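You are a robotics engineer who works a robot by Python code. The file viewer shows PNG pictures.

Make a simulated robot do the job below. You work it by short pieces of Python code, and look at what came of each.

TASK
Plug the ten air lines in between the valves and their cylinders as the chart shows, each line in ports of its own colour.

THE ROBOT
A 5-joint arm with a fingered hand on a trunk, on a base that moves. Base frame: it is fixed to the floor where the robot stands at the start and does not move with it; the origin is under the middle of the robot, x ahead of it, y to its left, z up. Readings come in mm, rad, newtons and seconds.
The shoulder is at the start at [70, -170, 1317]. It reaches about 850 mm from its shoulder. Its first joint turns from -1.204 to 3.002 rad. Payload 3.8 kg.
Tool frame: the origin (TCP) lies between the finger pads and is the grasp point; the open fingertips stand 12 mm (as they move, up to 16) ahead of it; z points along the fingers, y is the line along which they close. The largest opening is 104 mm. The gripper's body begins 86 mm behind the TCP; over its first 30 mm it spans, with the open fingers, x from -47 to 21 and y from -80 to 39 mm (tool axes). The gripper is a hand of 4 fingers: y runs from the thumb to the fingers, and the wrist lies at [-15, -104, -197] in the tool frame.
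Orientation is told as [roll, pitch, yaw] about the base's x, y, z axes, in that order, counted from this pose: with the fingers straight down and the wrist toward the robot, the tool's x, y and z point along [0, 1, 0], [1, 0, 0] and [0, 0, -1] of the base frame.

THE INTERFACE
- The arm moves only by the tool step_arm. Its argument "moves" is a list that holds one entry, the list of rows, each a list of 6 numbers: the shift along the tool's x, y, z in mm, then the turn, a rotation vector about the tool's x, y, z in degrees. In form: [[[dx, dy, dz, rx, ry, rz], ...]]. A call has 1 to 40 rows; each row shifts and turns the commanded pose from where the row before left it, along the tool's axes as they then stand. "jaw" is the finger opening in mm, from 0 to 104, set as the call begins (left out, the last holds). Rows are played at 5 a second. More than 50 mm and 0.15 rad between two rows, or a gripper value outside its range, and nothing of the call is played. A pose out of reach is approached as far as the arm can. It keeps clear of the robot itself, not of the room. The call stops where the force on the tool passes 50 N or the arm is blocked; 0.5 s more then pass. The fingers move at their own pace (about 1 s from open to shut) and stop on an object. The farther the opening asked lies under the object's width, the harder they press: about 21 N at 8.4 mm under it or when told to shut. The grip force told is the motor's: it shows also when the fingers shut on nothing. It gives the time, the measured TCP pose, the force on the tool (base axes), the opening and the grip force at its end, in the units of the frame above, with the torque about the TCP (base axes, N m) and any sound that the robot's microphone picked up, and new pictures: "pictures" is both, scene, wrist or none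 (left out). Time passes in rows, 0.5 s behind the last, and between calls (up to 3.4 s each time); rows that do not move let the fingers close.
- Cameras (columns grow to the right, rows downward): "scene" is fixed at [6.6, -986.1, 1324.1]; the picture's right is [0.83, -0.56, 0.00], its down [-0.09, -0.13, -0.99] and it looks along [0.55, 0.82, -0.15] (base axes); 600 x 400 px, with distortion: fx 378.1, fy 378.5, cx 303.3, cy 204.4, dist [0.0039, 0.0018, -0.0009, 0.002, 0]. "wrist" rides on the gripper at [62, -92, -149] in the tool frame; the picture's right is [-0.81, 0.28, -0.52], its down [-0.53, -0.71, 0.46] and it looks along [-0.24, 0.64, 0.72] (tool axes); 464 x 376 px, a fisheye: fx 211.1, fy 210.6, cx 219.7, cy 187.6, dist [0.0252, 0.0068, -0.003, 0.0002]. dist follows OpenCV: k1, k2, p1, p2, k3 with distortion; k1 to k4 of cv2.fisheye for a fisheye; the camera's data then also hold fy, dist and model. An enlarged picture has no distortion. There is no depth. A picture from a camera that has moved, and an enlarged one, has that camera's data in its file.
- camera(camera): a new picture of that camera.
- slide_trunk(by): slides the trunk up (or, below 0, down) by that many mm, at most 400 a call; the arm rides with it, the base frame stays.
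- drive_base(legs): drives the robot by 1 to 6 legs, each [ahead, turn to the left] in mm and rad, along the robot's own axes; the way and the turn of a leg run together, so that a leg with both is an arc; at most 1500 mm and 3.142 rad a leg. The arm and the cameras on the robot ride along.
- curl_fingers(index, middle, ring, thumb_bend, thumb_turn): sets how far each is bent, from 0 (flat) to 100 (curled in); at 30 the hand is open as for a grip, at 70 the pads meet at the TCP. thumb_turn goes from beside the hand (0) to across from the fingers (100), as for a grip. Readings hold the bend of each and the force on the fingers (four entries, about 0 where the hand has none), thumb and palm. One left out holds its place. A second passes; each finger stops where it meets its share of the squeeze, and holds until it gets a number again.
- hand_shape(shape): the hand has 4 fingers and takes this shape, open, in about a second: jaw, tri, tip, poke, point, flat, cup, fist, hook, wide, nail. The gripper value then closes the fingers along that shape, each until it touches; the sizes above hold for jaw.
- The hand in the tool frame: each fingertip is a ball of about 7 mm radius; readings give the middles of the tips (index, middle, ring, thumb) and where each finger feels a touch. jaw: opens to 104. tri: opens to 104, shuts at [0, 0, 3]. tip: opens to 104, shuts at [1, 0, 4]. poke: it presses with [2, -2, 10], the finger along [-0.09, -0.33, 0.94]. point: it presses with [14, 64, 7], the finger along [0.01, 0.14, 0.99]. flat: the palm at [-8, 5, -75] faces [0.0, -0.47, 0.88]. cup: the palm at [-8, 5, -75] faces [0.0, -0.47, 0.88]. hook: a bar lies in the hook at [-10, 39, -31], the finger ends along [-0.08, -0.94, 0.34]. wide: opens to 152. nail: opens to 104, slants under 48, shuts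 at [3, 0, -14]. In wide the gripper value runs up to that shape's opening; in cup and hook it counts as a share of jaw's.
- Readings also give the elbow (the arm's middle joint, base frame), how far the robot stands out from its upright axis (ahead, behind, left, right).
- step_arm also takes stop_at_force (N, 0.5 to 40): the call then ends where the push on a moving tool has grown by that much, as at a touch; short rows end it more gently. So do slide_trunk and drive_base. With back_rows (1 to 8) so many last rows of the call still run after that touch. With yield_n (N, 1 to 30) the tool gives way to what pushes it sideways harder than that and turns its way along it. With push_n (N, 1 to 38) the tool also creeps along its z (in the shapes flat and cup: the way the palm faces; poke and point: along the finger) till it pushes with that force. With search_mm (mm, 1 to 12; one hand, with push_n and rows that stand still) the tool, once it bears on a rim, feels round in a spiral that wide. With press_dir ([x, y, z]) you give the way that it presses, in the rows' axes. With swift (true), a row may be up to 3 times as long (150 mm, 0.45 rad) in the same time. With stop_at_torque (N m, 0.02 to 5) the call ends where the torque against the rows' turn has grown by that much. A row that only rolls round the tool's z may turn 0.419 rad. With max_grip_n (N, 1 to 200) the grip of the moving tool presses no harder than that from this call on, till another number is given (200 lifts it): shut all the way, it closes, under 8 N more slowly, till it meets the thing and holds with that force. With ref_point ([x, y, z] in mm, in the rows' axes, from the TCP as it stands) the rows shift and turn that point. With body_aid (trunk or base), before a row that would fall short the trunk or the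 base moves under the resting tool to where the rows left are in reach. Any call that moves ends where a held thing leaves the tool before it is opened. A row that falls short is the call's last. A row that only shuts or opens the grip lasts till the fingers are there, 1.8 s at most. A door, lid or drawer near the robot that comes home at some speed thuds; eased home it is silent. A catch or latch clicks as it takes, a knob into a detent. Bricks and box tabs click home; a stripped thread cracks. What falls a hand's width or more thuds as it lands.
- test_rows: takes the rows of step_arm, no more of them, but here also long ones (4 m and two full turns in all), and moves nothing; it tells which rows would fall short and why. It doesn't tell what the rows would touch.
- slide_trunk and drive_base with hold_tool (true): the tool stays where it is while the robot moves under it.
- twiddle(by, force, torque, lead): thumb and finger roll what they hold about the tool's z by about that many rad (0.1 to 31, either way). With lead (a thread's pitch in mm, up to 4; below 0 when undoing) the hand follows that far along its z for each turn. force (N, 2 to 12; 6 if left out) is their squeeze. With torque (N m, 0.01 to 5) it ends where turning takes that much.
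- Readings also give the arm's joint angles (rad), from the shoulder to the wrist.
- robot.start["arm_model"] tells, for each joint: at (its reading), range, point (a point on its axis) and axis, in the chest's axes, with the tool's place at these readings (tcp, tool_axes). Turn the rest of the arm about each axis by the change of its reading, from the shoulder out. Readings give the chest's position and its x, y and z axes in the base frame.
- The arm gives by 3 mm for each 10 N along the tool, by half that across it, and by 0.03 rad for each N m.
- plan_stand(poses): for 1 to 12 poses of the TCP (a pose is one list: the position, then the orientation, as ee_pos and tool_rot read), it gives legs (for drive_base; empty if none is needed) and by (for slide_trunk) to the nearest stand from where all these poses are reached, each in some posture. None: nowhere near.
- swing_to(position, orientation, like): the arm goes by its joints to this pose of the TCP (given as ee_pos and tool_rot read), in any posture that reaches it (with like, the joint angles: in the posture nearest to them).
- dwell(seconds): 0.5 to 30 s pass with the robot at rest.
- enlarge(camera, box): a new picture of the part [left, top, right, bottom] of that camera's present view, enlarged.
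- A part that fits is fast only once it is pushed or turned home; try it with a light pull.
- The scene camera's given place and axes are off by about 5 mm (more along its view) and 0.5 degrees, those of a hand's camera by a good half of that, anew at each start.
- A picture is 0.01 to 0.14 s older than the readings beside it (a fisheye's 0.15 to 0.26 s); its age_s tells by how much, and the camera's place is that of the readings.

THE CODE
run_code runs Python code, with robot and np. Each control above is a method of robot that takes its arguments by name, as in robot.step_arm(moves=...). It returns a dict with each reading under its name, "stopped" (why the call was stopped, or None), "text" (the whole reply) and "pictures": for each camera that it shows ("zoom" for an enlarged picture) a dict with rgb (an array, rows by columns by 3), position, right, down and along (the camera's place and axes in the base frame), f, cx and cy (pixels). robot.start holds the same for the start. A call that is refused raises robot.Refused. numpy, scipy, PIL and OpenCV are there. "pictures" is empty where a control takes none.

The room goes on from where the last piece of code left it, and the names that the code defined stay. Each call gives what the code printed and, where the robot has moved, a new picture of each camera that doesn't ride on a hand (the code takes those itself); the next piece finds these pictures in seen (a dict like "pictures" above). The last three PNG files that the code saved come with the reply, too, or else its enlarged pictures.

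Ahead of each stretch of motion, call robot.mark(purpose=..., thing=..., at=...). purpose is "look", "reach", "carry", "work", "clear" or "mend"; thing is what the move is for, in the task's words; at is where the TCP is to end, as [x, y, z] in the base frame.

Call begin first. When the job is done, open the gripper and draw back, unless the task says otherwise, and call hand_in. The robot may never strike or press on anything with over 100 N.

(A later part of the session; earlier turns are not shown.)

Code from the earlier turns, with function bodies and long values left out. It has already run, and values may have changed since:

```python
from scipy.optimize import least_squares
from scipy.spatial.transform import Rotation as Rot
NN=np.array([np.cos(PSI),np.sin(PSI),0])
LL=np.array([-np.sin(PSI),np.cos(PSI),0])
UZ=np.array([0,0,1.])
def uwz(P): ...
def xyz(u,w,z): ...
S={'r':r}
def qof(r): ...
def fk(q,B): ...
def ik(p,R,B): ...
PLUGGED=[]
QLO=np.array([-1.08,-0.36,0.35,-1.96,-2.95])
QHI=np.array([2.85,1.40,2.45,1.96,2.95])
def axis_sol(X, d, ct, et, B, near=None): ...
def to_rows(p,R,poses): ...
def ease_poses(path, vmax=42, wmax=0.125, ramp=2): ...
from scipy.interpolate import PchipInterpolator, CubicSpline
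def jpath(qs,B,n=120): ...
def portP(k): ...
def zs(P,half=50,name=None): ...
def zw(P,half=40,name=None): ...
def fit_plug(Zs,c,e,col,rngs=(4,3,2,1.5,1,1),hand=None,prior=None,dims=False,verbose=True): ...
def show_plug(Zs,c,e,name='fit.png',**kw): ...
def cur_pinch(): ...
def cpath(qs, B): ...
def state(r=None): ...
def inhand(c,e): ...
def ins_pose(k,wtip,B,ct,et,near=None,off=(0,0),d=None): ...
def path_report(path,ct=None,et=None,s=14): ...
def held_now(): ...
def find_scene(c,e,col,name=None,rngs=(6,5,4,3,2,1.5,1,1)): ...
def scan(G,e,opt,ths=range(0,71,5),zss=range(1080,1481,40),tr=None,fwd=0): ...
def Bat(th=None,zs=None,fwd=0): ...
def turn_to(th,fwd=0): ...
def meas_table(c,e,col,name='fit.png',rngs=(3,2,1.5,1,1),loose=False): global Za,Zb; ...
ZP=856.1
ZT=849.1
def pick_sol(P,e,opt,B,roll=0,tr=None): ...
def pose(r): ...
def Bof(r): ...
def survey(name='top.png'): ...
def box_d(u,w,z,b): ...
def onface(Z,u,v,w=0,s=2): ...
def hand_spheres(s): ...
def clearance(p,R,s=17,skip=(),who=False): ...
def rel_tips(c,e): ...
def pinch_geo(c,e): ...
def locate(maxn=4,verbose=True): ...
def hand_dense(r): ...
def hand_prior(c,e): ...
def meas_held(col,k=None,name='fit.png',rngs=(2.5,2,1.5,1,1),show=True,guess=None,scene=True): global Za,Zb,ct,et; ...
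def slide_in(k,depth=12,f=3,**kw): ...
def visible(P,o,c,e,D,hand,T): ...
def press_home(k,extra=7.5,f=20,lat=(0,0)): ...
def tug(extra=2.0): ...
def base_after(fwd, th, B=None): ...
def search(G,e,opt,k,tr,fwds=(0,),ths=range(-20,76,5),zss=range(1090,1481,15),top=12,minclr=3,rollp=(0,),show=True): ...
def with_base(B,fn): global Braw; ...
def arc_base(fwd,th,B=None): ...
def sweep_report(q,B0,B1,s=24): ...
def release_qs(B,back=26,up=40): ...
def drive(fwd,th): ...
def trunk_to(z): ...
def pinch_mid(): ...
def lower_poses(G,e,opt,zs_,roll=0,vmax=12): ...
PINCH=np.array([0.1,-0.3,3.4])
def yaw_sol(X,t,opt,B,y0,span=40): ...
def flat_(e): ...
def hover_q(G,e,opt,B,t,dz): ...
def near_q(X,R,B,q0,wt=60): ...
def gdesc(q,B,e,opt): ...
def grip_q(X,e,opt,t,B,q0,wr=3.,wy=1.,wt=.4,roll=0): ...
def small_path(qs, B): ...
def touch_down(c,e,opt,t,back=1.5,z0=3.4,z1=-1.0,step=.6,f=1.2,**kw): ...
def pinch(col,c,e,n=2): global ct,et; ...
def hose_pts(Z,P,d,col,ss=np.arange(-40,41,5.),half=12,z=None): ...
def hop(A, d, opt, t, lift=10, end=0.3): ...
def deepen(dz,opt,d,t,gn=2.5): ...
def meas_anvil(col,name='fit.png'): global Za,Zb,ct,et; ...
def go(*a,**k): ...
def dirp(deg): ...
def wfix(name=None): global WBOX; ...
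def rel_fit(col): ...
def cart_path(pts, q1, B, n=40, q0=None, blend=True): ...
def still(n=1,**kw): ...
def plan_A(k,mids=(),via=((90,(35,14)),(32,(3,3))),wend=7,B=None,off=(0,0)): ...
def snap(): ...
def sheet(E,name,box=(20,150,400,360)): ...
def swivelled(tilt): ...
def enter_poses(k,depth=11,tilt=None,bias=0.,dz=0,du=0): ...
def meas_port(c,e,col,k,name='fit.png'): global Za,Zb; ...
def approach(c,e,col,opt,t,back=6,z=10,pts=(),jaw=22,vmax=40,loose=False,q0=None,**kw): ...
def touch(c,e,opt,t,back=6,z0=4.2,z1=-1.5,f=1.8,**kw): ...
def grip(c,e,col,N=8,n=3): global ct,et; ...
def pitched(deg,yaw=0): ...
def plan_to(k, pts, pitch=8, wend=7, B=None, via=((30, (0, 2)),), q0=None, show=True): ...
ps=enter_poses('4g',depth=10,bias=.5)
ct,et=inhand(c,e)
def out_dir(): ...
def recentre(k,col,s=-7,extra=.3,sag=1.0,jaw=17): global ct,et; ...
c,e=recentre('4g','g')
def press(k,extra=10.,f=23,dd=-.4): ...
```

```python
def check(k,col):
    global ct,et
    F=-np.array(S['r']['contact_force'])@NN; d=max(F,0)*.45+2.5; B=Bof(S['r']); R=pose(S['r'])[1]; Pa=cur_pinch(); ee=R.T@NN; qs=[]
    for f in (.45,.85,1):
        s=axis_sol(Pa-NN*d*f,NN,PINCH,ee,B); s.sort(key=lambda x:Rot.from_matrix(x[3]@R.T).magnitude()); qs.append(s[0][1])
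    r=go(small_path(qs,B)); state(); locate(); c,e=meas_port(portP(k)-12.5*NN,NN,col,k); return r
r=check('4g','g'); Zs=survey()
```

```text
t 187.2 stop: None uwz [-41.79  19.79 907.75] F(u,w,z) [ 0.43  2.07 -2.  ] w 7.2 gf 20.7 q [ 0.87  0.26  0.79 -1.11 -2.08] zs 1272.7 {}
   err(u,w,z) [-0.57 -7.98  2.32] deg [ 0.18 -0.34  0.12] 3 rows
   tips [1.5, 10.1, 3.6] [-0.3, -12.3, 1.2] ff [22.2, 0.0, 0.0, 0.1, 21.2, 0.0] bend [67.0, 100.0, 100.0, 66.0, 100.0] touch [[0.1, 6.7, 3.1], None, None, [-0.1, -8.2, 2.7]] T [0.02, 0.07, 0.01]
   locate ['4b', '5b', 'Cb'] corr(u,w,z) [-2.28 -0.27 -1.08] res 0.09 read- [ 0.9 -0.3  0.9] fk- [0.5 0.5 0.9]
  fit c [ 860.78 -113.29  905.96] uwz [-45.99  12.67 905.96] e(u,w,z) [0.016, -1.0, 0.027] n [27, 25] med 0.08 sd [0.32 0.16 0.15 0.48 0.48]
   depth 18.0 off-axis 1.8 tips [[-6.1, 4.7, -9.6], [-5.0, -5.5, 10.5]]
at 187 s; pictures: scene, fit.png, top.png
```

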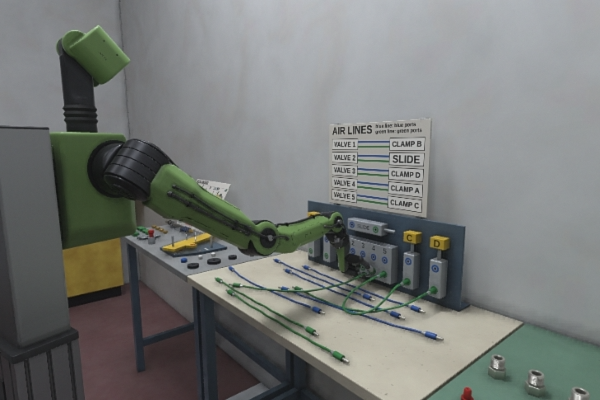

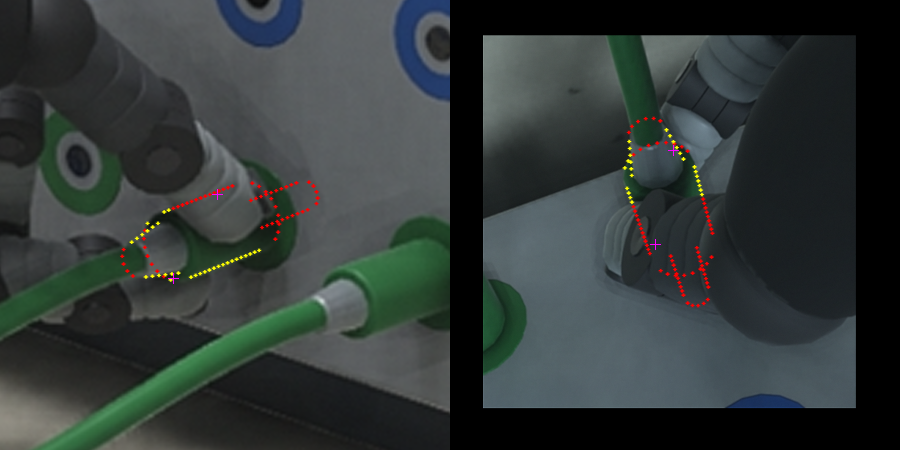

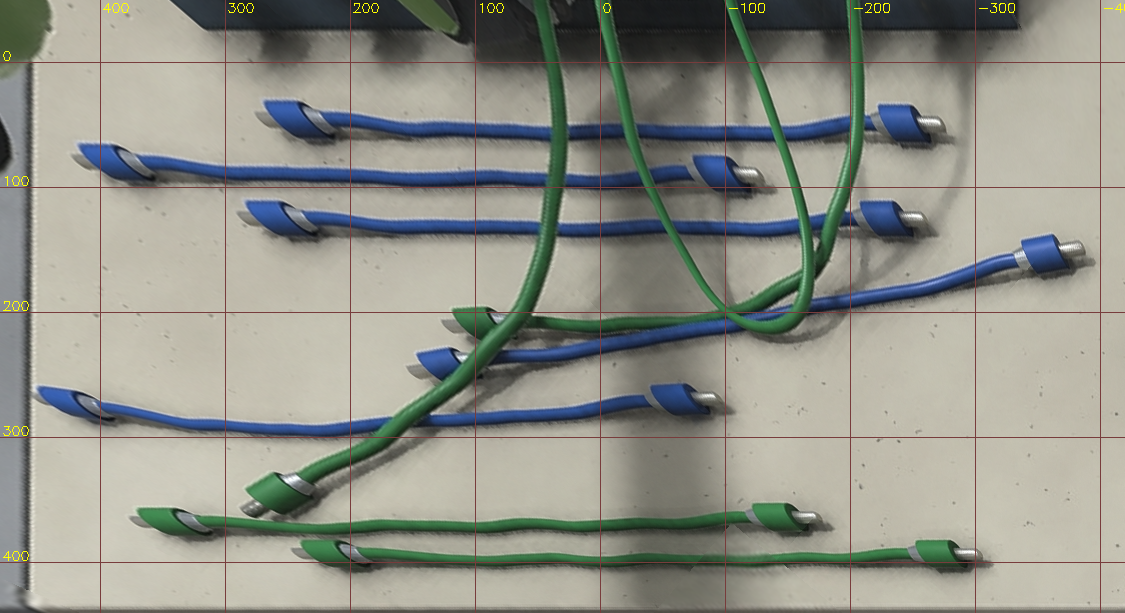

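```python
PLUGGED.append('4g')
c8l,e8l,Z=find_scene(xyz(254,345,ZP),dirp(36),'g',name='fit.png')
e=flat_(e8l); G=c8l-6*e
res=search(G+2*UZ,e,1,'Ag',(18,36),fwds=(0,-50,-100,50,100),ths=range(30,96,3),top=14)
```

```text
fit c [495.75 145.92 856.03] uwz [251.54 347.21 856.03] e(u,w,z) [0.868, 0.496, -0.011] n [76] med 0.09 sd [0.35 0.81 0.32 0.64 0.3 ]
cost 4.2 fwd 0 th 63 zs 1300 t 26 r 0 q [-0.83  1.24  2.05 -0.44  1.88] clr [273.  15.  99.] | ins roll 21 q [ 0.73  0.64  0.78 -1.48  2.36] clr [ 8. 55. 99.]
cost 4.3 fwd 0 th 63 zs 1315 t 35 r 0 q [-0.79  1.12  1.92 -0.19  1.85] clr [269.  14.  99.] | ins roll 25 q [ 0.59  0.64  0.92 -1.39  2.55] clr [ 8. 51. 99.]
cost 4.6 fwd 0 th 66 zs 1330 t 24 r 0 q [-0.82  1.12  1.99 -0.44  1.77] clr [274.  15.  99.] | ins roll 19 q [ 0.75  0.67  0.62 -1.38  2.35] clr [ 8. 56. 99.]
cost 4.7 fwd 0 th 66 zs 1345 t 33 r 0 q [-0.78  1.02  1.84 -0.18  1.78] clr [270.  14.  99.] | ins roll 22 q [ 0.59  0.66  0.79 -1.32  2.54] clr [ 8. 54. 99.]
cost 5.2 fwd 50 th 57 zs 1273 t 33 r 0 q [-0.83  1.2   2.18 -0.4   1.84] clr [270.  14.  99.] | ins roll 25 q [ 0.53  0.57  1.28 -1.66  2.51] clr [ 8. 52. 99.]
cost 5.3 fwd 50 th 60 zs 1273 t 21 r 0 q [-0.86  1.25  2.3  -0.71  1.8 ] clr [276.  16.  99.] | ins roll 17 q [ 0.65  0.61  1.09 -1.78  2.3 ] clr [ 8. 57. 99.]
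cost 6.2 fwd 50 th 57 zs 1270 t 32 r 0 q [-0.84  1.22  2.2  -0.43  1.85] clr [270.  14.  99.] | ins roll 25 q [ 0.55  0.57  1.28 -1.68  2.48] clr [ 8. 53. 99.]
cost 6.4 fwd 50 th 60 zs 1285 t 24 r 0 q [-0.85  1.18  2.24 -0.61  1.76] clr [274.  15.  99.] | ins roll 18 q [ 0.6   0.6   1.12 -1.73  2.36] clr [ 8. 57. 99.]
cost 6.5 fwd -50 th 63 zs 1285 t 36 r 0 q [-0.76  1.28  1.85 -0.12  2.03] clr [268.  14.  99.] | ins roll 31 q [ 0.83  0.65  0.6  -1.21  2.48] clr [ 8. 47. 99.]
cost 6.6 fwd 50 th 60 zs 1300 t 30 r 0 q [-0.84  1.1   2.14 -0.43  1.75] clr [271.  15.  99.] | ins roll 21 q [ 0.51  0.6   1.19 -1.64  2.48] clr [ 8. 55. 99.]
cost 6.8 fwd 100 th 57 zs 1285 t 29 r 0 q [-0.88  1.03  2.3  -0.55  1.62] clr [272.  15.  99.] | ins roll 21 q [ 0.42  0.56  1.46 -1.82  2.49] clr [ 8. 55. 99.]
cost 6.8 fwd 50 th 63 zs 1315 t 21 r 0 q [-0.83  1.04  2.18 -0.63  1.63] clr [276.  16.  99.] | ins roll 15 q [ 0.6   0.63  0.99 -1.68  2.34] clr [ 8. 58. 99.]
cost 7.0 fwd 50 th 63 zs 1330 t 26 r 0 q [-0.83  0.99  2.09 -0.47  1.63] clr [273.  15.  99.] | ins roll 17 q [ 0.52  0.62  1.05 -1.61  2.44] clr [ 8. 57. 99.]
cost 7.2 fwd 100 th 60 zs 1315 t 24 r 0 q [-0.86  0.89  2.25 -0.61  1.47] clr [274.  15.  99.] | ins roll 15 q [ 0.42  0.59  1.33 -1.81  2.44] clr [ 8. 58. 99.]
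at 187 s; pictures: fit.png
```

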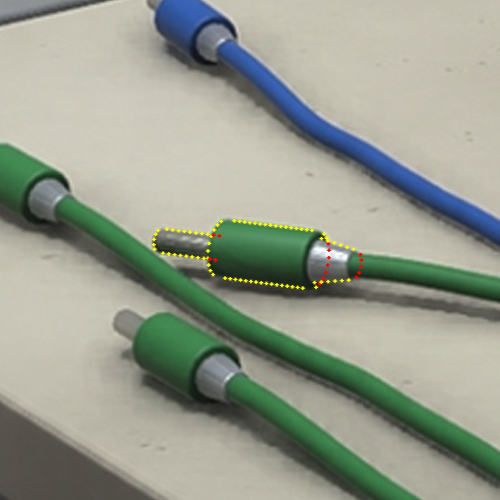

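```python
def fmt(path,n=10): print('   ',[np.round(uwz(p+R@PINCH)).astype(int).tolist() for p,R in path[::max(1,len(path)//n)]+[path[-1]]])
def hover_for(G,e,opt,t,B1,q0,h):
    qp=grip_q(G+2*UZ,e,opt,t,B1,np.array(q0)); qh=near_q(G+h*UZ,fk(qp,B1)[1],B1,qp); print('   pick',qp,gdesc(qp,B1,e,opt),'hover',qh,gdesc(qh,B1,e,opt)); return qp,qh
B0=Bof(S['r']); B1=Bat(63,B0[3]+29); qp,qh=hover_for(G,e,1,26,B1,[-0.83,1.24,2.05,-0.44,1.88],32)
qr=release_qs(B0,up=25); path=cpath(qr,B0); fmt(path); print([np.round(clearance(p,R,22,skip=('4g',))).tolist() for p,R in path[::20]])
Bm=Bat(None,B1[3]); path2=jpath([qr[-1],qh],Bm); fmt(path2); path_report(path2,s=22); sweep_report(qh,Bm,B1)
```

```text
pick [-0.82  1.23  2.05 -0.44  1.87] {'yaw': 0.0, 'roll': -0.0, 't': 25.9} hover [-0.85  1.4   2.23 -0.77  2.02] {'yaw': -4.9, 'roll': -0.1, 't': 17.9}
    [[-46, 17, 905], [-40, 20, 909], [-35, 23, 913], [-31, 27, 917], [-28, 30, 922], [-25, 34, 927], [-23, 38, 932], [-20, 42, 937], [-18, 47, 943], [-17, 52, 949], [-15, 56, 954]]
[[9.0, 34.0, 24.0], [14.0, 40.0, 35.0], [20.0, 48.0, 44.0], [26.0, 56.0, 52.0], [33.0, 65.0, 61.0], [40.0, 74.0, 71.0]]
    [[-15, 56, 983], [-96, 95, 946], [-161, 136, 922], [-209, 173, 910], [-239, 204, 906], [-252, 229, 906], [-245, 251, 907], [-222, 273, 906], [-184, 303, 901], [-137, 343, 894], [-92, 392, 888]]
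min clr wall 48 table 46 plugs 46
sweep clr [278.  46.  99.] from [-93. 392. 891.] to [246. 344. 891.]
at 187 s; pictures: none, as the robot has not moved
```

```python
def cart_path2(pts,q1,B,n=50,q0=None,blend=True,wq=25.):
    # pinch point follows a smooth curve; of the postures that put it there, take the one nearest the joint line
    q0=qof(S['r']) if q0 is None else q0; p,R=fk(q0,B); p1,R1=fk(q1,B); X=np.array([p+R@PINCH]+list(pts)+[p1+R1@PINCH])
    d=np.r_[0,np.cumsum(np.linalg.norm(np.diff(X,axis=0),axis=1)+1e-3)]; f=PchipInterpolator(d/d[-1],X); out=[]; Q=[]
    for s in np.linspace(0,1,n):
        qj=q0+(q1-q0)*(.5*s+.5*s*s*(3-2*s))
        def res(q): p2,R2=fk(q,B); return np.r_[(p2+R2@PINCH-f(s))*2,wq*(q-qj)]
        q=least_squares(res,np.clip(qj,QLO+1e-3,QHI-1e-3),bounds=(QLO,QHI)).x; out.append(fk(q,B)); Q.append(q)
    cart_path2.Q=np.array(Q)
    if not blend: return out
    pm,Rm=pose(S['r']); dp=pm-out[0][0]; dR=Rot.from_matrix(Rm@out[0][1].T).as_rotvec()
    return [(a+dp*(1-i/(n-1)),Rot.from_rotvec(dR*(1-i/(n-1))).as_matrix()@b) for i,(a,b) in enumerate(out)]
path2=cart_path2([xyz(-60,220,965)],qh,Bm,q0=qr[-1],blend=False); fmt(path2); path_report(path2,s=22); print(cart_path2.Q[::7]); print(len(ease_poses(path2,vmax=60,wmax=.2)))
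print([np.round(R[:,2],2).tolist() for p,R in path2[::7]])
```

```text
[[-15, 56, 983], [-26, 92, 982], [-37, 128, 979], [-46, 163, 974], [-55, 198, 969], [-63, 233, 962], [-70, 267, 953], [-77, 300, 939], [-83, 333, 923], [-88, 366, 904], [-92, 392, 888]]
min clr wall 48 table 46 plugs 65
[[ 0.75  0.23  1.21 -1.41 -2.05]
 [ 0.6   0.27  1.47 -1.48 -1.62]
 [ 0.37  0.34  1.77 -1.37 -1.04]
 [ 0.08  0.49  2.01 -1.14 -0.35]
 [-0.2   0.74  2.14 -0.93  0.38]
 [-0.45  1.02  2.19 -0.81  1.06]
 [-0.67  1.26  2.22 -0.78  1.63]
 [-0.85  1.4   2.23 -0.77  2.02]]
17
[[0.78, -0.45, -0.43], [0.64, -0.59, -0.49], [0.54, -0.61, -0.58], [0.53, -0.46, -0.71], [0.51, -0.2, -0.84], [0.37, 0.04, -0.93], [0.19, 0.2, -0.96], [0.05, 0.3, -0.95]]
at 187 s; pictures: none, as the robot has not moved
```

```python
def pull(d):
    B=Bof(S['r']); R=pose(S['r'])[1]; Pa=cur_pinch(); ee=R.T@NN; qs=[]
    for f in (.6,1):
        s=axis_sol(Pa-NN*d*f,NN,PINCH,ee,B); s.sort(key=lambda x:Rot.from_matrix(x[3]@R.T).magnitude()); qs.append(s[0][1])
    return go(small_path(qs,B))
r=pull(5)
def release(k,up=25,more=(),jaw=22):
    B=Bof(S['r']); qr=release_qs(B,up=up); path=cpath(qr+list(more),B); robot.mark(purpose='clear',thing='plug of the air line',at=[float(x) for x in path[-1][0]])
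    F=np.array(S['r']['contact_force'])
    return go([pose(S['r'])]+ease_poses(path,vmax=30),jaw=jaw,max_grip_n=200)
r=release('4g')
robot.mark(purpose='reach',thing='green air line from valve 4',at=[float(x) for x in G])
r=trunk_to(1301.5); B=Bof(S['r']); B1=Bat(63); qp,qh=hover_for(G,e,1,26,B1,qp,32)
path=cart_path2([xyz(-60,220,965)],qh,B); r=go(ease_poses(path,vmax=60,wmax=.2),swift=True)
r=turn_to(63); locate(); c,e=meas_table(c8l,e8l,'g'); print(rel_tips(c,e))
```

```text
t 188.0 stop: None uwz [-42.57  21.4  906.5 ] F(u,w,z) [ 1.05 -8.77 -0.4 ] w 6.4 gf 20.7 q [ 0.84  0.26  0.84 -1.12 -2.08] zs 1272.6 {}
   err(u,w,z) [ 1.72 -3.24 -0.12] deg [ 0.13 -0.49 -0.02] 2 rows
t 191.3 stop: None uwz [-11.88  64.66 956.61] F(u,w,z) [-0.53  0.66  0.2 ] w 24.7 gf 0.1 q [ 0.73  0.24  1.25 -1.43 -2.05] zs 1272.8 {}
   err(u,w,z) [-0.29  4.22  1.58] deg [-0.19  0.42 -0.01] 6 rows
t 192.4 stop: None uwz [-12.8   64.87 983.56] F(u,w,z) [ 0.71  0.02 -0.6 ] w 24.7 gf 0.1 q [ 0.73  0.24  1.25 -1.44 -2.05] zs 1297.8 {}
   B [29.678, -14.353, 0.394, 1297.066]
   pick [-0.83  1.26  2.08 -0.5   1.87] {'yaw': -0.0, 'roll': -0.1, 't': 23.7} hover [-0.85  1.4   2.25 -0.82  2.  ] {'yaw': -5.0, 'roll': 0.8, 't': 16.1}
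t 196.3 stop: None uwz [-95.67 391.2  891.08] F(u,w,z) [-0.39 -0.76 -0.2 ] w 24.7 gf 0.1 q [-0.84  1.39  2.24 -0.81  1.99] zs 1302.0 {}
   err(u,w,z) [-2.77 -1.54 -0.07] deg [-0.1  -0.15 -0.17] 17 rows
t 198.7 stop: None uwz [247.85 344.05 891.94] F(u,w,z) [ 0.45 -0.45 -0.5 ] w 24.7 gf 0.0 q [-0.85  1.4   2.24 -0.81  1.99] zs 1302.0 {}
   B [27.7, -14.329, 1.104, 1298.977]
   locate ['Ag', 'Ab', 'Bg', 'Bb'] corr(u,w,z) [-1.69 -1.44  0.55] res 0.08 read- [ 1.1 -0.6  0.5] fk- [0.2 0.5 2.6]
  fit c [495.51 145.24 856.27] uwz [250.88 347.53 856.27] e(u,w,z) [0.852, 0.523, 0.007] n [68, 45] med 0.07 sd [0.11 0.15 0.09 0.31 0.22]
[[ -7.44 -20.58  33.25]
 [ -3.11  17.48  33.19]]
at 199 s; pictures: scene, fit.png
```

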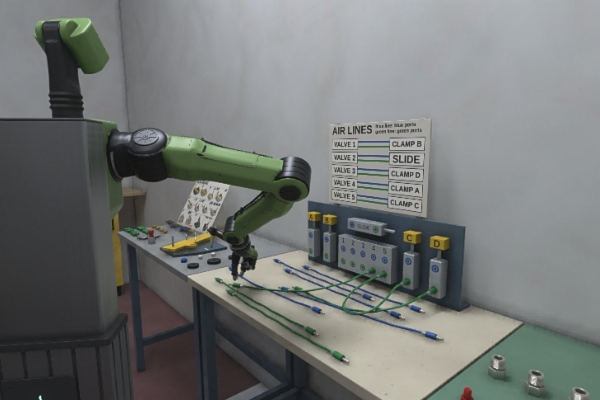

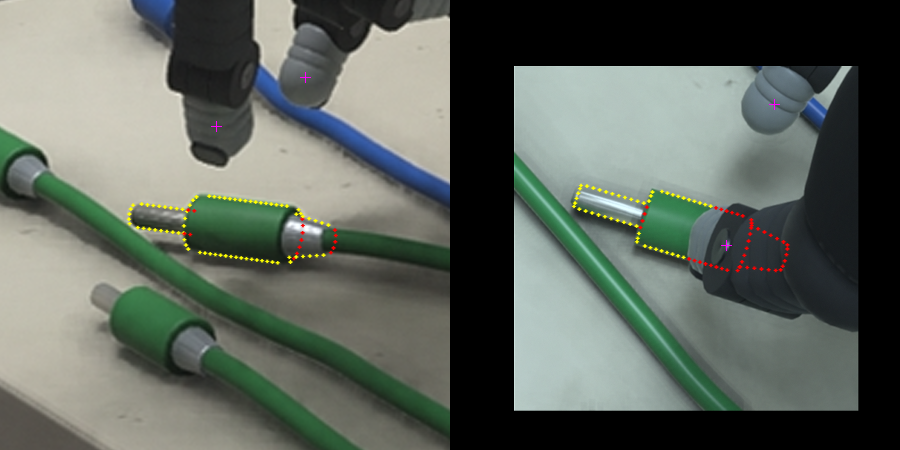

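```python
def descend(c,e,opt,t,back=6,z0=5,z1=-2,f=1.8,jaw=20,**kw):
    B=Bof(S['r']); G=c-back*e; ef=flat_(e); Pa=cur_pinch(); h=(Pa-G)[2]
    qp=grip_q(G+2*UZ,ef,opt,t,B,qof(S['r']),**kw); q=qp; qs=[]
    for z in np.arange(z0,z1-.01,-.7): q=near_q(G+z*UZ,fk(qp,B)[1],B,q); qs.append(q)
    print('  ',qp,gdesc(qp,B,ef,opt))
    pts=[G+UZ*min(h*.6,14)] if h>12 else []
    ps=ease_poses(cart_path(pts,qs[0],B),vmax=5.2,wmax=.06,ramp=0) if h-z0>2 else []
    if len(ps)>28: ps=ps[::-2][::-1]
    r=go(ps+[fk(q,B) for q in qs[1:]],stop_at_force=f,jaw=jaw); state(); locate(); print('   tips',rel_tips(c,e).round(1).tolist()); return r
e=flat_(e); r=descend(c,e,1,25); c,e=meas_table(c,e,'g'); print(rel_tips(c,e))
```

```text
[-0.83  1.26  2.06 -0.46  1.86] {'yaw': 0.0, 'roll': -0.0, 't': 23.9}
t 201.3 stop: stopped in row 11: the force on the tool changed by as much as was asked; the commanded pose now lies on the row's line, as far along as the tool got uwz [245.37 341.59 860.62] F(u,w,z) [ 0.61 -0.87  1.3 ] w 18.2 gf 0.2 q [-0.83  1.27  2.06 -0.46  1.86] zs 1302.0 {}
   err(u,w,z) [ 0.75 -1.8   3.27] deg [-1.1   0.22  0.  ] 16 rows
   tips [0.3, 17.4, 2.9] [-0.4, -18.8, 3.6] ff [0.6, 0.0, 0.1, 0.0, 0.3, 0.0] bend [62.0, 93.0, 95.0, 62.0, 100.0] touch [[-4.8, 17.7, 11.8], None, None, [-6.1, -19.8, 10.7]] T [-0.03, -0.01, -0.02]
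   locate ['Ag', 'Ab', 'Bg', 'Bb'] corr(u,w,z) [-1.74  0.97  0.94] res 0.13 read- [1.4 1.  1.8] fk- [-0.3  1.5  3. ]
   tips [[-7.3, -17.7, 2.6], [-7.6, 18.5, 1.8]]
  fit c [495.4  145.82 856.01] uwz [251.47 347.57 856.01] e(u,w,z) [0.859, 0.511, -0.001] n [43, 71] med 0.1 sd [0.11 0.13 0.19 0.28 0.27]
[[ -7.61 -17.53   2.89]
 [ -8.38  18.66   2.03]]
at 201 s; pictures: scene, fit.png
```

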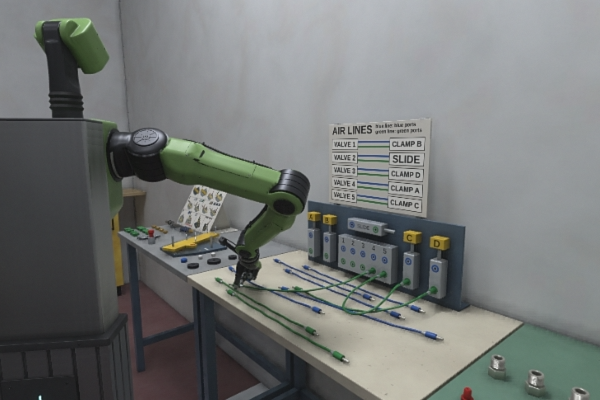

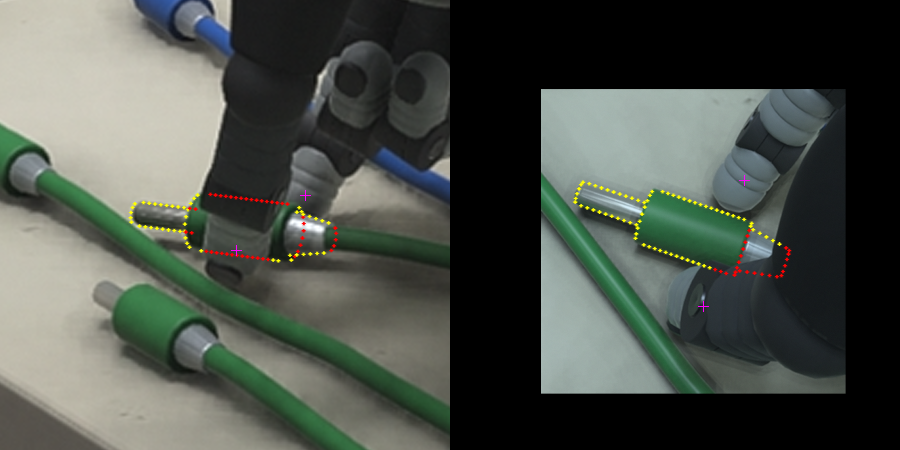

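```python
c,e=grip(c,e,'g',N=9)
path=plan_to('Ag',[(240,332,875),(222,250,892),(236,140,898)],pitch=12)
B=Bof(S['r'])
def show_path(path,step=8):
    B=Bof(S['r'])
    for p,R in path[::step]+[path[-1]]:
        x=ik(p,R,B); d=R@et; print('    ',np.round(uwz(p+R@PINCH)),'yaw',round(np.degrees(np.arctan2(-d@NN,d@LL))),'pitch',round(np.degrees(np.arcsin(d[2]))),'roll',round(np.degrees(np.arcsin(R[2,1]))),x[0] if x else None,np.round(clearance(p,R,10)))
show_path(path)
```

```text
t 202.7 stop: None uwz [246.62 343.26 860.7 ] F(u,w,z) [-0.16  0.42 -0.7 ] w 9.6 gf 4.5 q [-0.83  1.26  2.06 -0.46  1.86] zs 1302.1 {}
   tips [0.6, 11.6, 4.3] [0.1, -14.5, 3.3] ff [3.1, 0.1, 0.0, 0.0, 3.4, 0.0] bend [66.0, 97.0, 100.0, 66.0, 100.0] touch [[0.1, 5.0, 4.4], None, None, [-0.2, -8.0, 4.0]] T [0.0, -0.01, -0.02]
   locate ['Ag', 'Ab', 'Bg', 'Bb'] corr(u,w,z) [-2.8  -0.77  0.83] res 0.13 read- [1.7 2.  2. ] fk- [0.5 1.3 2.7]
   GRIP NOT YET BUILT
  fit c [494.58 145.24 856.18] uwz [250.99 348.45 856.18] e(u,w,z) [0.847, 0.531, 0.002] n [44, 59] med 0.09 sd [0.11 0.14 0.19 0.3  0.29]
   s,y,d [-7.35  0.3   1.96] tilt 23.7
   roll 22 [ 0.45  0.65  1.17 -1.51  2.55]
[[277, 365, 856], [271, 334, 873], [265, 288, 882], [260, 239, 891], [257, 188, 900], [255, 139, 905], [254, 96, 908], [264, 59, 909], [270, 23, 909]]
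min clr wall 37 table 16 plugs 99 tip w min 7 z min 856
     [245. 344. 858.] yaw 32 pitch 0 roll 0 [-0.83  1.27  2.06 -0.46  1.86] [273.  16.  99.]
     [235. 314. 882.] yaw 21 pitch -8 roll 2 [-0.84  1.41  2.17 -0.81  2.06] [258.  40.  99.]
     [225. 270. 890.] yaw 5 pitch -5 roll 4 [-0.81  1.4   2.13 -0.92  2.27] [229.  49.  99.]
     [221. 227. 894.] yaw -15 pitch 5 roll 4 [-0.62  1.17  2.06 -1.07  2.34] [197.  52.  99.]
     [226. 183. 896.] yaw -40 pitch 14 roll -2 [-0.35  0.94  1.95 -1.29  2.42] [164.  50.  99.]
     [236. 141. 898.] yaw -64 pitch 18 roll -11 [-0.08  0.79  1.78 -1.47  2.53] [130.  44.  99.]
     [255. 101. 901.] yaw -81 pitch 16 roll -18 [ 0.18  0.69  1.54 -1.58  2.59] [92. 45. 99.]
     [268.  61. 902.] yaw -89 pitch 12 roll -21 [ 0.4   0.65  1.27 -1.56  2.58] [53. 47. 99.]
     [268.  45. 900.] yaw -90 pitch 12 roll -22 [ 0.45  0.65  1.17 -1.51  2.55] [37. 45. 99.]
at 203 s; pictures: scene, fit.png
```

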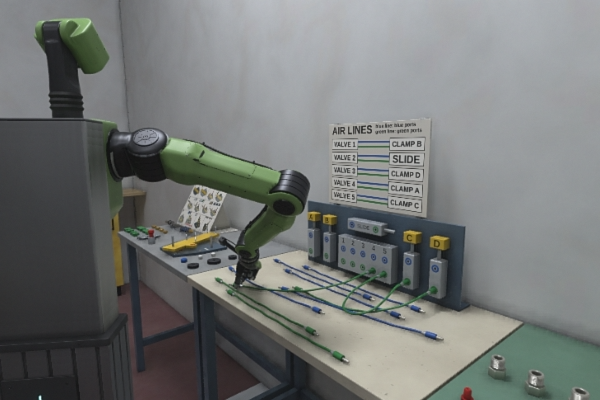

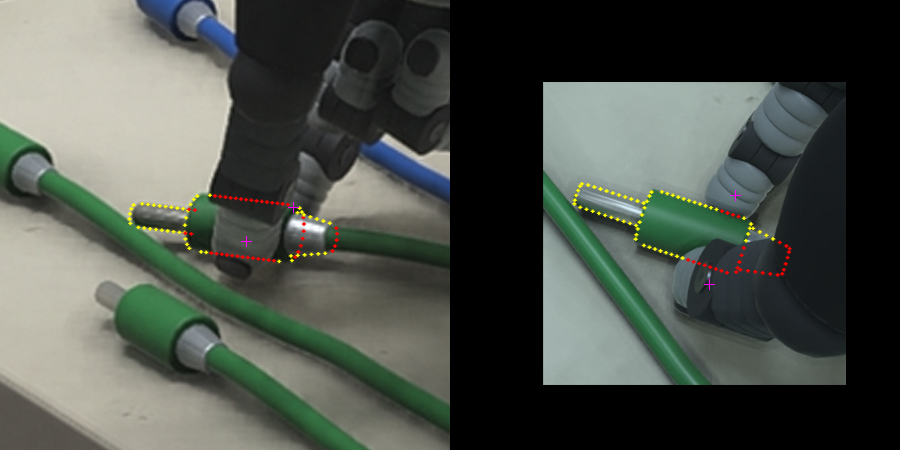

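```python
r=still(2,jaw=0,max_grip_n=9)
```

```text
t 203.2 stop: None uwz [246.63 343.27 860.7 ] F(u,w,z) [ 0.07 -0.31  0.2 ] w 9.6 gf 4.6 q [-0.83  1.26  2.06 -0.46  1.86] zs 1302.0 {}
   tips [0.6, 11.6, 4.3] [0.1, -14.5, 3.3] ff [3.1, 0.1, 0.0, 0.0, 3.3, 0.0] bend [66.0, 98.0, 100.0, 66.0, 100.0] touch [[0.4, 6.2, 4.7], None, None, [0.3, -8.2, 4.3]] T [-0.04, -0.01, -0.02]
at 203 s; pictures: scene
```

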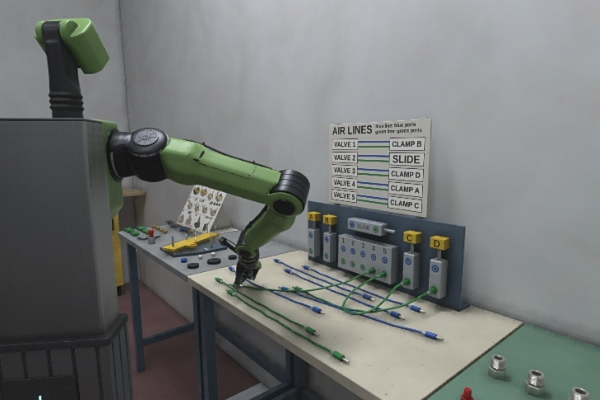

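```python
r=still(2,max_grip_n=14); Z=wfix('a.png')
```

```text
t 203.8 stop: None uwz [246.6  343.14 860.71] F(u,w,z) [-0.73 -0.22 -0.6 ] w 9.9 gf 6.5 q [-0.83  1.26  2.06 -0.46  1.86] zs 1302.0 {}
   tips [2.2, 11.2, 2.9] [0.4, -12.2, 2.6] ff [5.7, 0.0, 0.1, 0.0, 5.8, 0.0] bend [67.0, 100.0, 100.0, 66.0, 100.0] touch [[1.7, 6.2, 4.7], None, None, [-0.3, -7.7, 3.5]] T [-0.01, 0.02, 0.01]
at 204 s; pictures: scene, a.png
```

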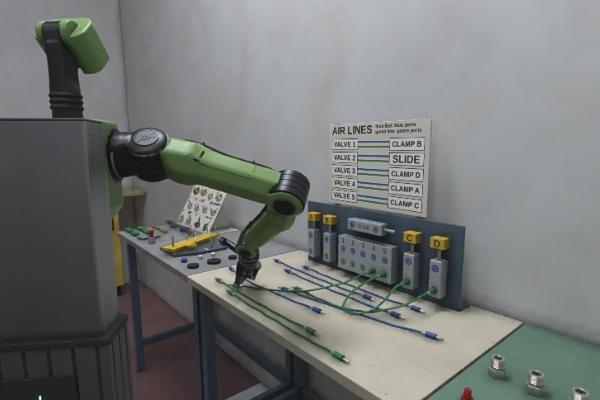

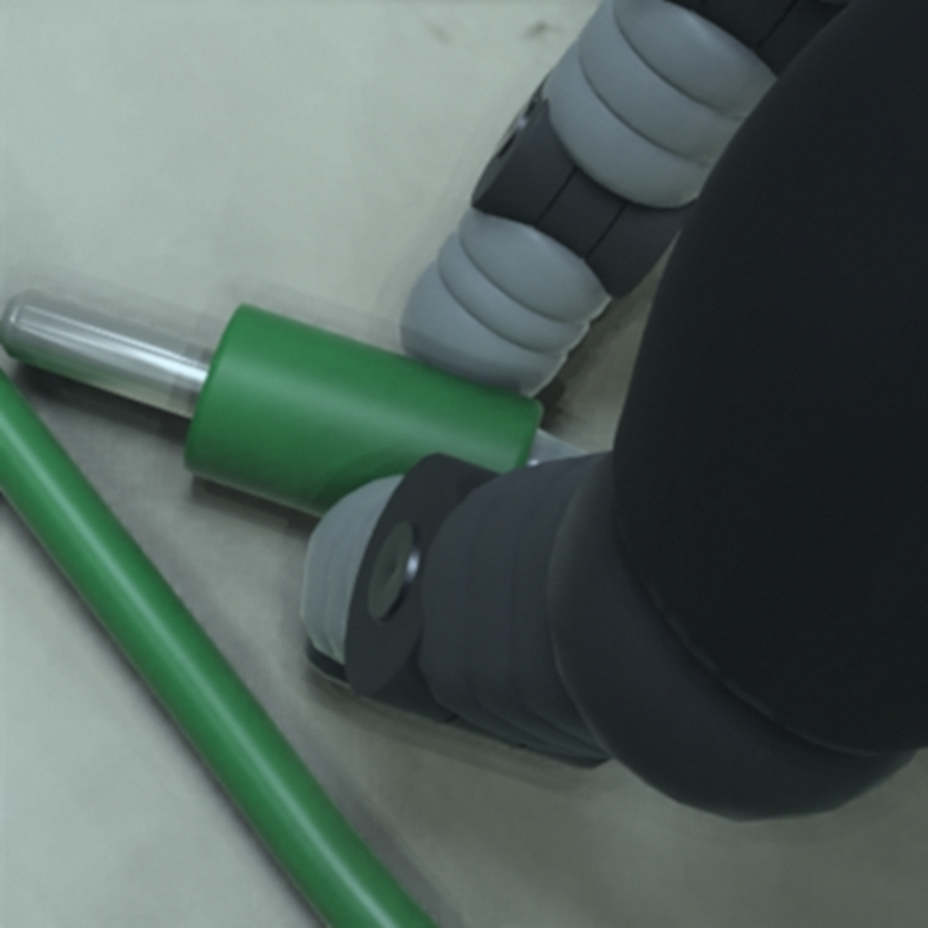

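```python
path=plan_to('Ag',[(240,332,870),(222,250,883),(236,140,894)],pitch=12); show_path(path,12)
ps=ease_poses(path,vmax=47,wmax=.14); print(len(ps))
robot.mark(purpose='carry',thing='green air line to Clamp A',at=[float(x) for x in xyz(270,20,906.4)])
r=go(ps,max_grip_n=15); state(); locate(); c,e=meas_held('g','Ag',rngs=(6,5,4,3,2,1.5,1,1),scene=False)
```

```text
roll 22 [ 0.45  0.66  1.17 -1.51  2.55]
[[280, 365, 855], [270, 332, 867], [264, 286, 874], [260, 237, 883], [258, 187, 892], [255, 138, 900], [254, 96, 905], [265, 59, 908], [270, 23, 909]]
min clr wall 37 table 15 plugs 99 tip w min 7 z min 855
     [248. 344. 858.] yaw 32 pitch 0 roll 0 [-0.83  1.27  2.06 -0.46  1.86] [273.  15.  99.]
     [229. 290. 879.] yaw 14 pitch -7 roll 2 [-0.84  1.4   2.13 -0.83  2.15] [240.  37.  99.]
     [221. 225. 886.] yaw -15 pitch 5 roll 3 [-0.61  1.15  2.03 -1.04  2.32] [194.  44.  99.]
     [231. 161. 892.] yaw -52 pitch 17 roll -6 [-0.22  0.85  1.86 -1.37  2.48] [148.  42.  99.]
     [256. 101. 900.] yaw -81 pitch 16 roll -17 [ 0.18  0.69  1.53 -1.58  2.59] [91. 44. 99.]
     [268.  45. 900.] yaw -90 pitch 12 roll -21 [ 0.45  0.66  1.17 -1.51  2.55] [37. 46. 99.]
19
t 208.4 stop: stopped in row 19: the held thing left the tool; the commanded pose is now the measured one uwz [266.71  48.15 901.92] F(u,w,z) [ 0.25 -0.43 -0.6 ] w 0.0 gf 7.4 q [ 0.45  0.65  1.18 -1.52  2.55] zs 1302.0 {}
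   err(u,w,z) [ 0.18  1.29 -0.84] deg [0.04 0.08 0.04] 19 rows
   tips [0.6, 5.3, 3.9] [0.2, -7.3, 3.3] ff [0.1, 0.0, 0.0, 0.0, 0.0, 0.0] bend [68.0, 93.0, 95.0, 70.0, 100.0] touch None T [-0.02, 0.02, 0.01]
   locate ['Ab', 'Ag', 'Bb', 'Bg'] corr(u,w,z) [-2.22  0.3   1.82] res 0.05 read- [1.6 1.3 0.9] fk- [0.9 2.4 3.2]
  fit c [800.27 195.22 900.62] uwz [267.29  39.13 900.62] e(u,w,z) [-0.056, -0.903, 0.426] n [5, 10] med 0.03 sd [1.48 1.36 2.75 1.43 3.39]
   tilt 13.1 off-axis deg 22.6 pinch s,y,d [-5.98  0.41  4.06] TIP both [-4.13 11.41  7.27] wrist only [-4.01 11.53  7.2 ]
at 208 s; pictures: scene, fit.png
```

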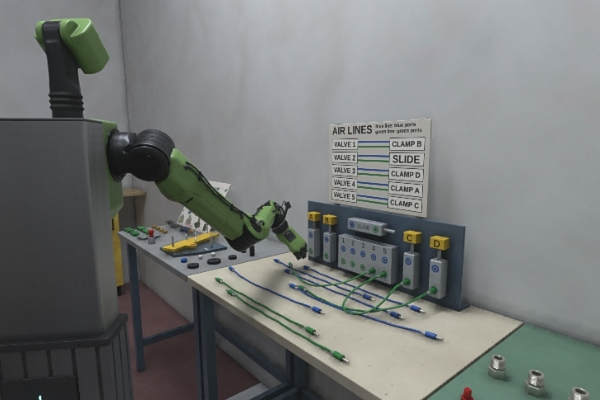

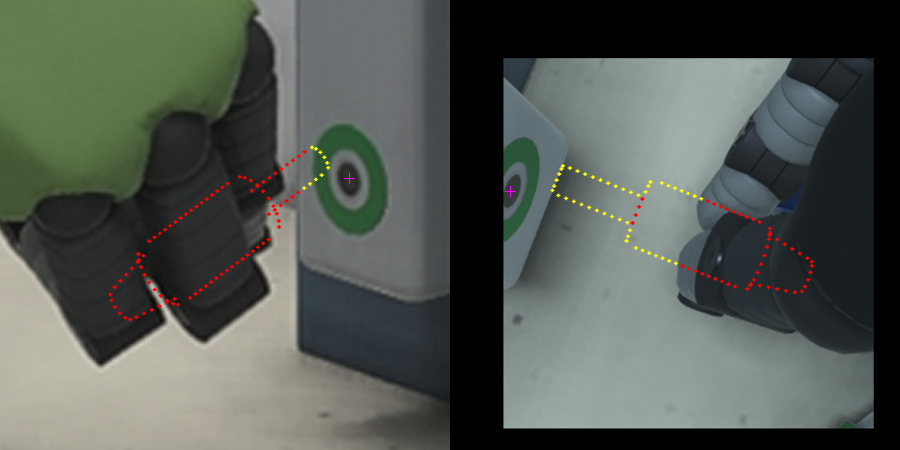

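```python
Zs=survey(); Za=zs(xyz(240,130,ZP),40,'a.png'); Zb=zw(xyz(250,110,ZP),70,'b.png')
```

```text
at 208 s; pictures: top.png, a.png, b.png
```

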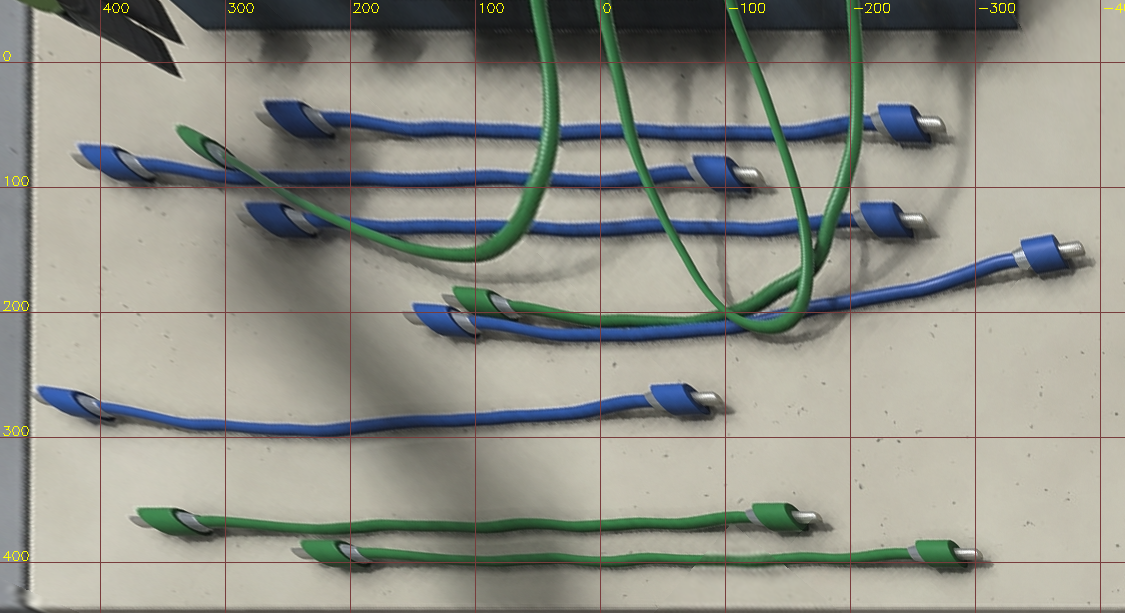

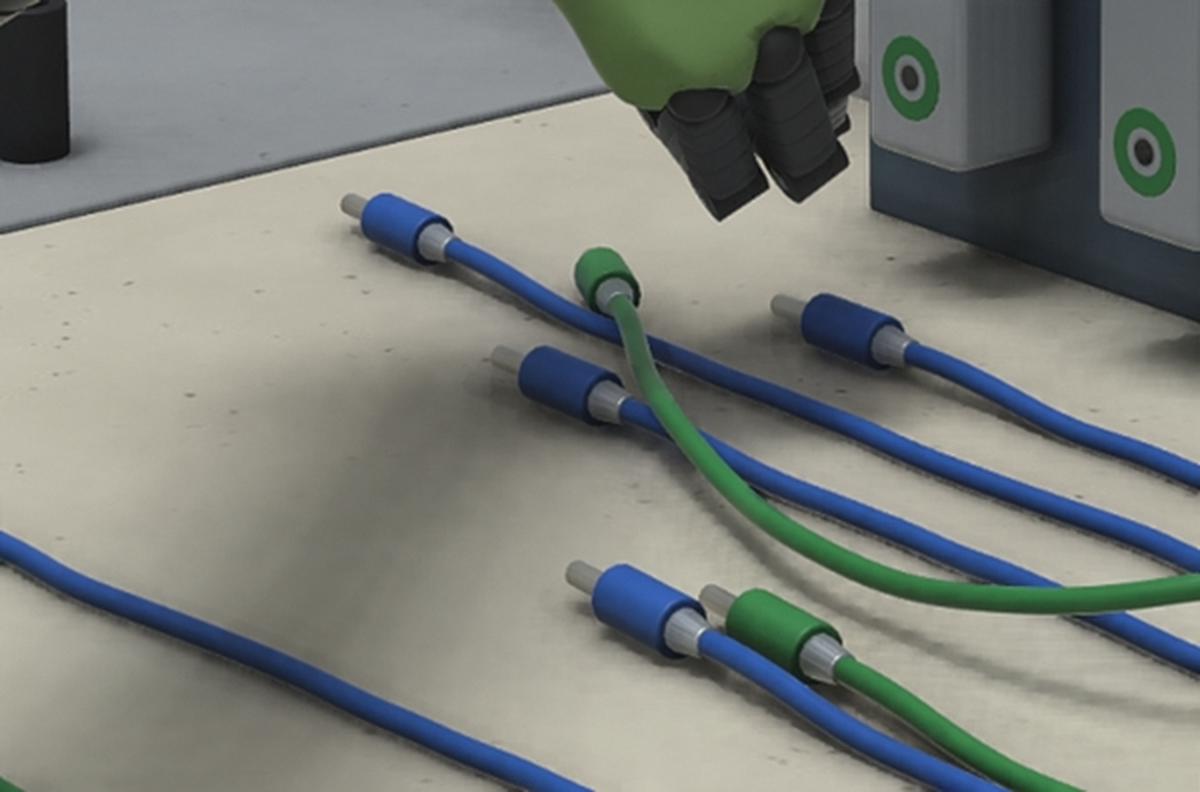

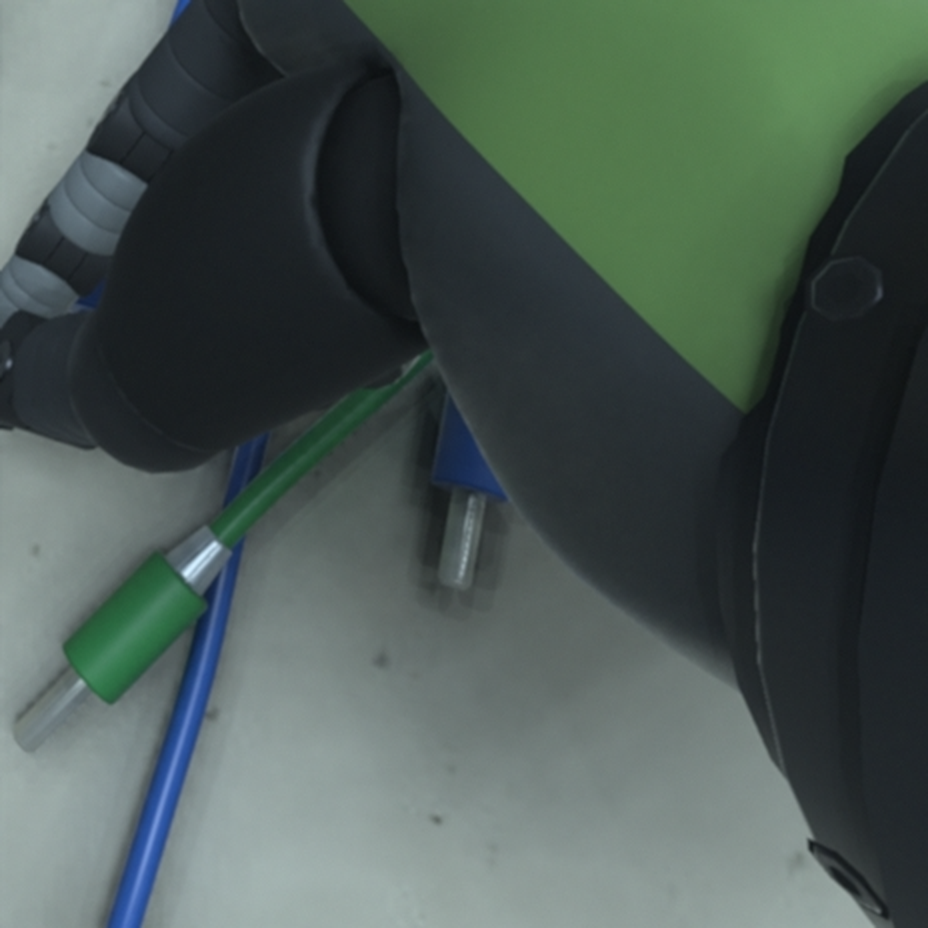

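```python
c,e=xyz(310,73,ZP+1),dirp(-35); Za=zs(c); Zb=zw(c,45); hd=hand_dense(S['r'])
c,e=fit_plug([Za,Zb],c,e,'g',hand=hd,rngs=(9,7,5,4,3,2,1.5,1,1),prior=lambda c,e: np.array([(c[2]-ZP-1)/3,e[2]/.2])); show_plug([Za,Zb],c,e,name='fit.png',size=450,hand=hd,half_mm=55)
for Z in (Za,Zb):
    o_,P_,d2,a_=hose_pts(Z,xyz(310,88,ZT+3),LL,'b',np.arange(-49,50,7.),half=14); print([np.round(uwz(P_+d2*s+a_*x)[:2],1).tolist() for s,x,w in o_])
scan(c+UZ,flat_(e),1,ths=range(50,86,3),zss=range(1180,1461,40))
```

```text
fit c [760.83 229.21 856.54] uwz [305.38  74.63 856.54] e(u,w,z) [0.862, -0.501, -0.075] n [49, 61] med 0.05 sd [0.06 0.08 0.18 0.14 0.34]
[[296.0, 87.4], [303.0, 87.0], [352.0, 79.4]]
[[268.0, 88.1], [296.0, 88.4], [303.0, 88.5], [310.0, 88.5], [317.0, 88.2], [324.0, 87.8], [331.0, 87.2], [338.0, 86.8], [345.0, 86.4], [352.0, 86.0]]
opt 1 zs:  1180  1220  1260  1300  1340  1380  1420  1460
th  56        .    29     .     .     .     .     .     .
th  59        .    20 26/41     .     .     .     .     .
th  62       11    13 16/45 25/34     .     .     .     .
th  65        5     6     9 14/40     .     .     .     .
th  68        .     .     3  6/42 12/34     .     .     .
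th  71        .     .     .    42  4/37 13/28     .     .
th  74        .     .     .    43    38  4/32     .     .
th  77        .     .     .    43    39    34  8/27     .
th  80        .     .     .    43    39    35  2/30     .
th  83        .     .     .     .    39    36    31    23
at 208 s; pictures: fit.png
```

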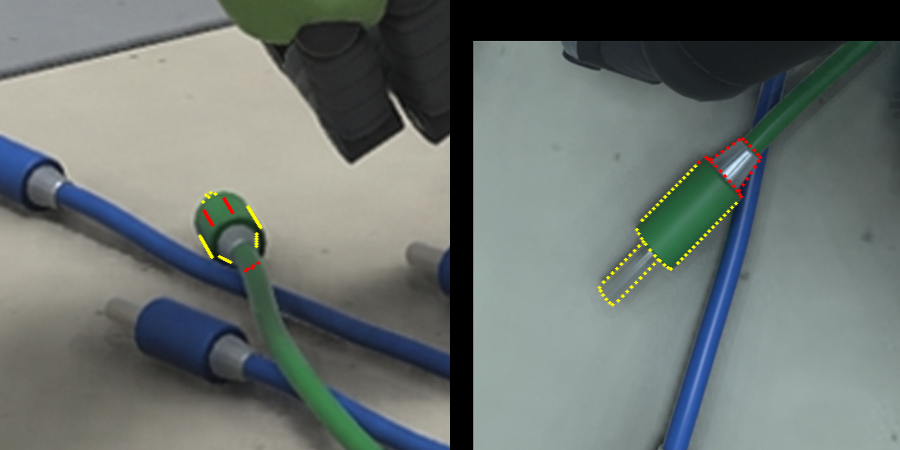

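```python
c8l,e8l=c.copy(),e.copy(); ef=flat_(e); G=c-7*e
def tool_plug(t,opt,s=-7):
    a=np.radians(t); b=np.array([opt*np.cos(a),0,np.sin(a)]); return PINCH-s*b,b
def ins_check(k,B,t,opt,pitch=12,depth=5,tp=26,s=-7,yaw=0):
    out=[]
    for tt,d,w in ((t,pitched(pitch,yaw),30),(t,pitched(pitch,yaw),-depth),(tp,NN,-depth),(tp,NN,-18)):
        a,b=tool_plug(tt,opt,s)
        try:
            ro,q,p,R=ins_pose(k,w,B,a,b,d=d); out.append(f"roll {np.degrees(ro):.0f} q {q} clr {np.round(clearance(p,R,12,skip=(k,))).astype(int)}{clearance(p,R,12,skip=(k,),who=True)[0]}")
        except AssertionError: out.append('none')
    return out
for th,z in ((68,1301),(66,1260),(65,1220),(66,1220)):
    B1=Bat(th,z); q=grip_q(G+UZ,ef,1,6,B1,np.array([0,.9,1.6,-1.2,2.2])); print(th,z,q,gdesc(q,B1,ef,1),np.round(clearance(*fk(q,B1),22)))
    for x in ins_check('Ag',B1,9,1): print('     ',x)
```

```text
68 1301 [-0.01  0.8   1.39 -0.93  2.06] {'yaw': -2.2, 'roll': 1.0, 't': 37.1} [53. 14. 99.]
      roll 10 q [ 0.55  0.69  1.01 -1.72  2.34] clr [59 53 99]0
      roll 13 q [ 0.68  0.71  0.78 -1.56  2.28] clr [24 51 99]0
      roll 14 q [ 0.61  0.71  0.89 -1.59  2.4 ] clr [25 58 99]6
      roll 16 q [ 0.67  0.72  0.8  -1.53  2.38] clr [12 58 99]6
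66 1260 [-0.03  0.84  1.51 -0.93  2.14] {'yaw': -1.9, 'roll': 0.8, 't': 43.0} [55.  9. 99.]
      roll 12 q [ 0.59  0.69  1.11 -1.82  2.29] clr [59 52 99]0
      roll 14 q [ 0.71  0.71  0.9  -1.67  2.24] clr [24 51 99]0
      roll 16 q [ 0.66  0.71  0.99 -1.7   2.36] clr [25 58 99]6
      roll 17 q [ 0.7   0.71  0.91 -1.64  2.34] clr [12 57 99]6
65 1220 [-0.08  0.92  1.61 -0.91  2.25] {'yaw': -1.1, 'roll': 0.8, 't': 48.8} [56.  3. 99.]
      roll 12 q [ 0.64  0.7   1.18 -1.91  2.25] clr [59 52 99]0
      roll 15 q [ 0.75  0.72  0.98 -1.77  2.2 ] clr [24 51 99]0
      roll 16 q [ 0.7   0.72  1.07 -1.79  2.32] clr [25 58 99]6
      roll 18 q [ 0.75  0.72  0.99 -1.73  2.31] clr [12 57 99]6
66 1220 [-0.13  0.96  1.61 -0.89  2.31] {'yaw': -0.5, 'roll': 0.9, 't': 49.1} [56.  3. 99.]
      roll 11 q [ 0.63  0.72  1.18 -1.92  2.26] clr [59 52 99]0
      roll 14 q [ 0.74  0.73  0.98 -1.78  2.2 ] clr [24 51 99]0
      roll 15 q [ 0.69  0.74  1.07 -1.8   2.32] clr [25 58 99]6
      roll 16 q [ 0.74  0.74  0.99 -1.74  2.31] clr [12 58 99]6
at 208 s; pictures: none, as the robot has not moved
```

```python
for th,z in ((63.2,1301),(66,1301),(67,1301),(68,1301),(66,1260),(71,1340)):
    B1=Bat(th,z); print(th,z,[(round(np.degrees(x[0]),1),x[1],np.round(clearance(x[2],x[3],22))) for x in pick_sol(G+UZ,ef,1,B1,tr=(-5,25))])
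```

```text
63.2 1301 [(np.float64(16.6), array([ 0.35,  0.63,  1.23, -1.24,  1.5 ]), array([45., 16., 99.]))]
66 1301 [(np.float64(8.7), array([ 0.39,  0.66,  1.15, -1.34,  1.42]), array([42., 16., 99.]))]
67 1301 [(np.float64(6.2), array([ 0.4 ,  0.67,  1.12, -1.37,  1.4 ]), array([40., 16., 99.]))]
68 1301 [(np.float64(4.0), array([ 0.41,  0.68,  1.1 , -1.39,  1.38]), array([39., 16., 99.]))]
66 1260 [(np.float64(4.6), array([ 0.46,  0.68,  1.2 , -1.5 ,  1.34]), array([39., 16., 99.]))]
71 1340 [(np.float64(2.1), array([ 0.39,  0.69,  0.95, -1.29,  1.41]), array([37., 16., 99.]))]
at 208 s; pictures: none, as the robot has not moved
```

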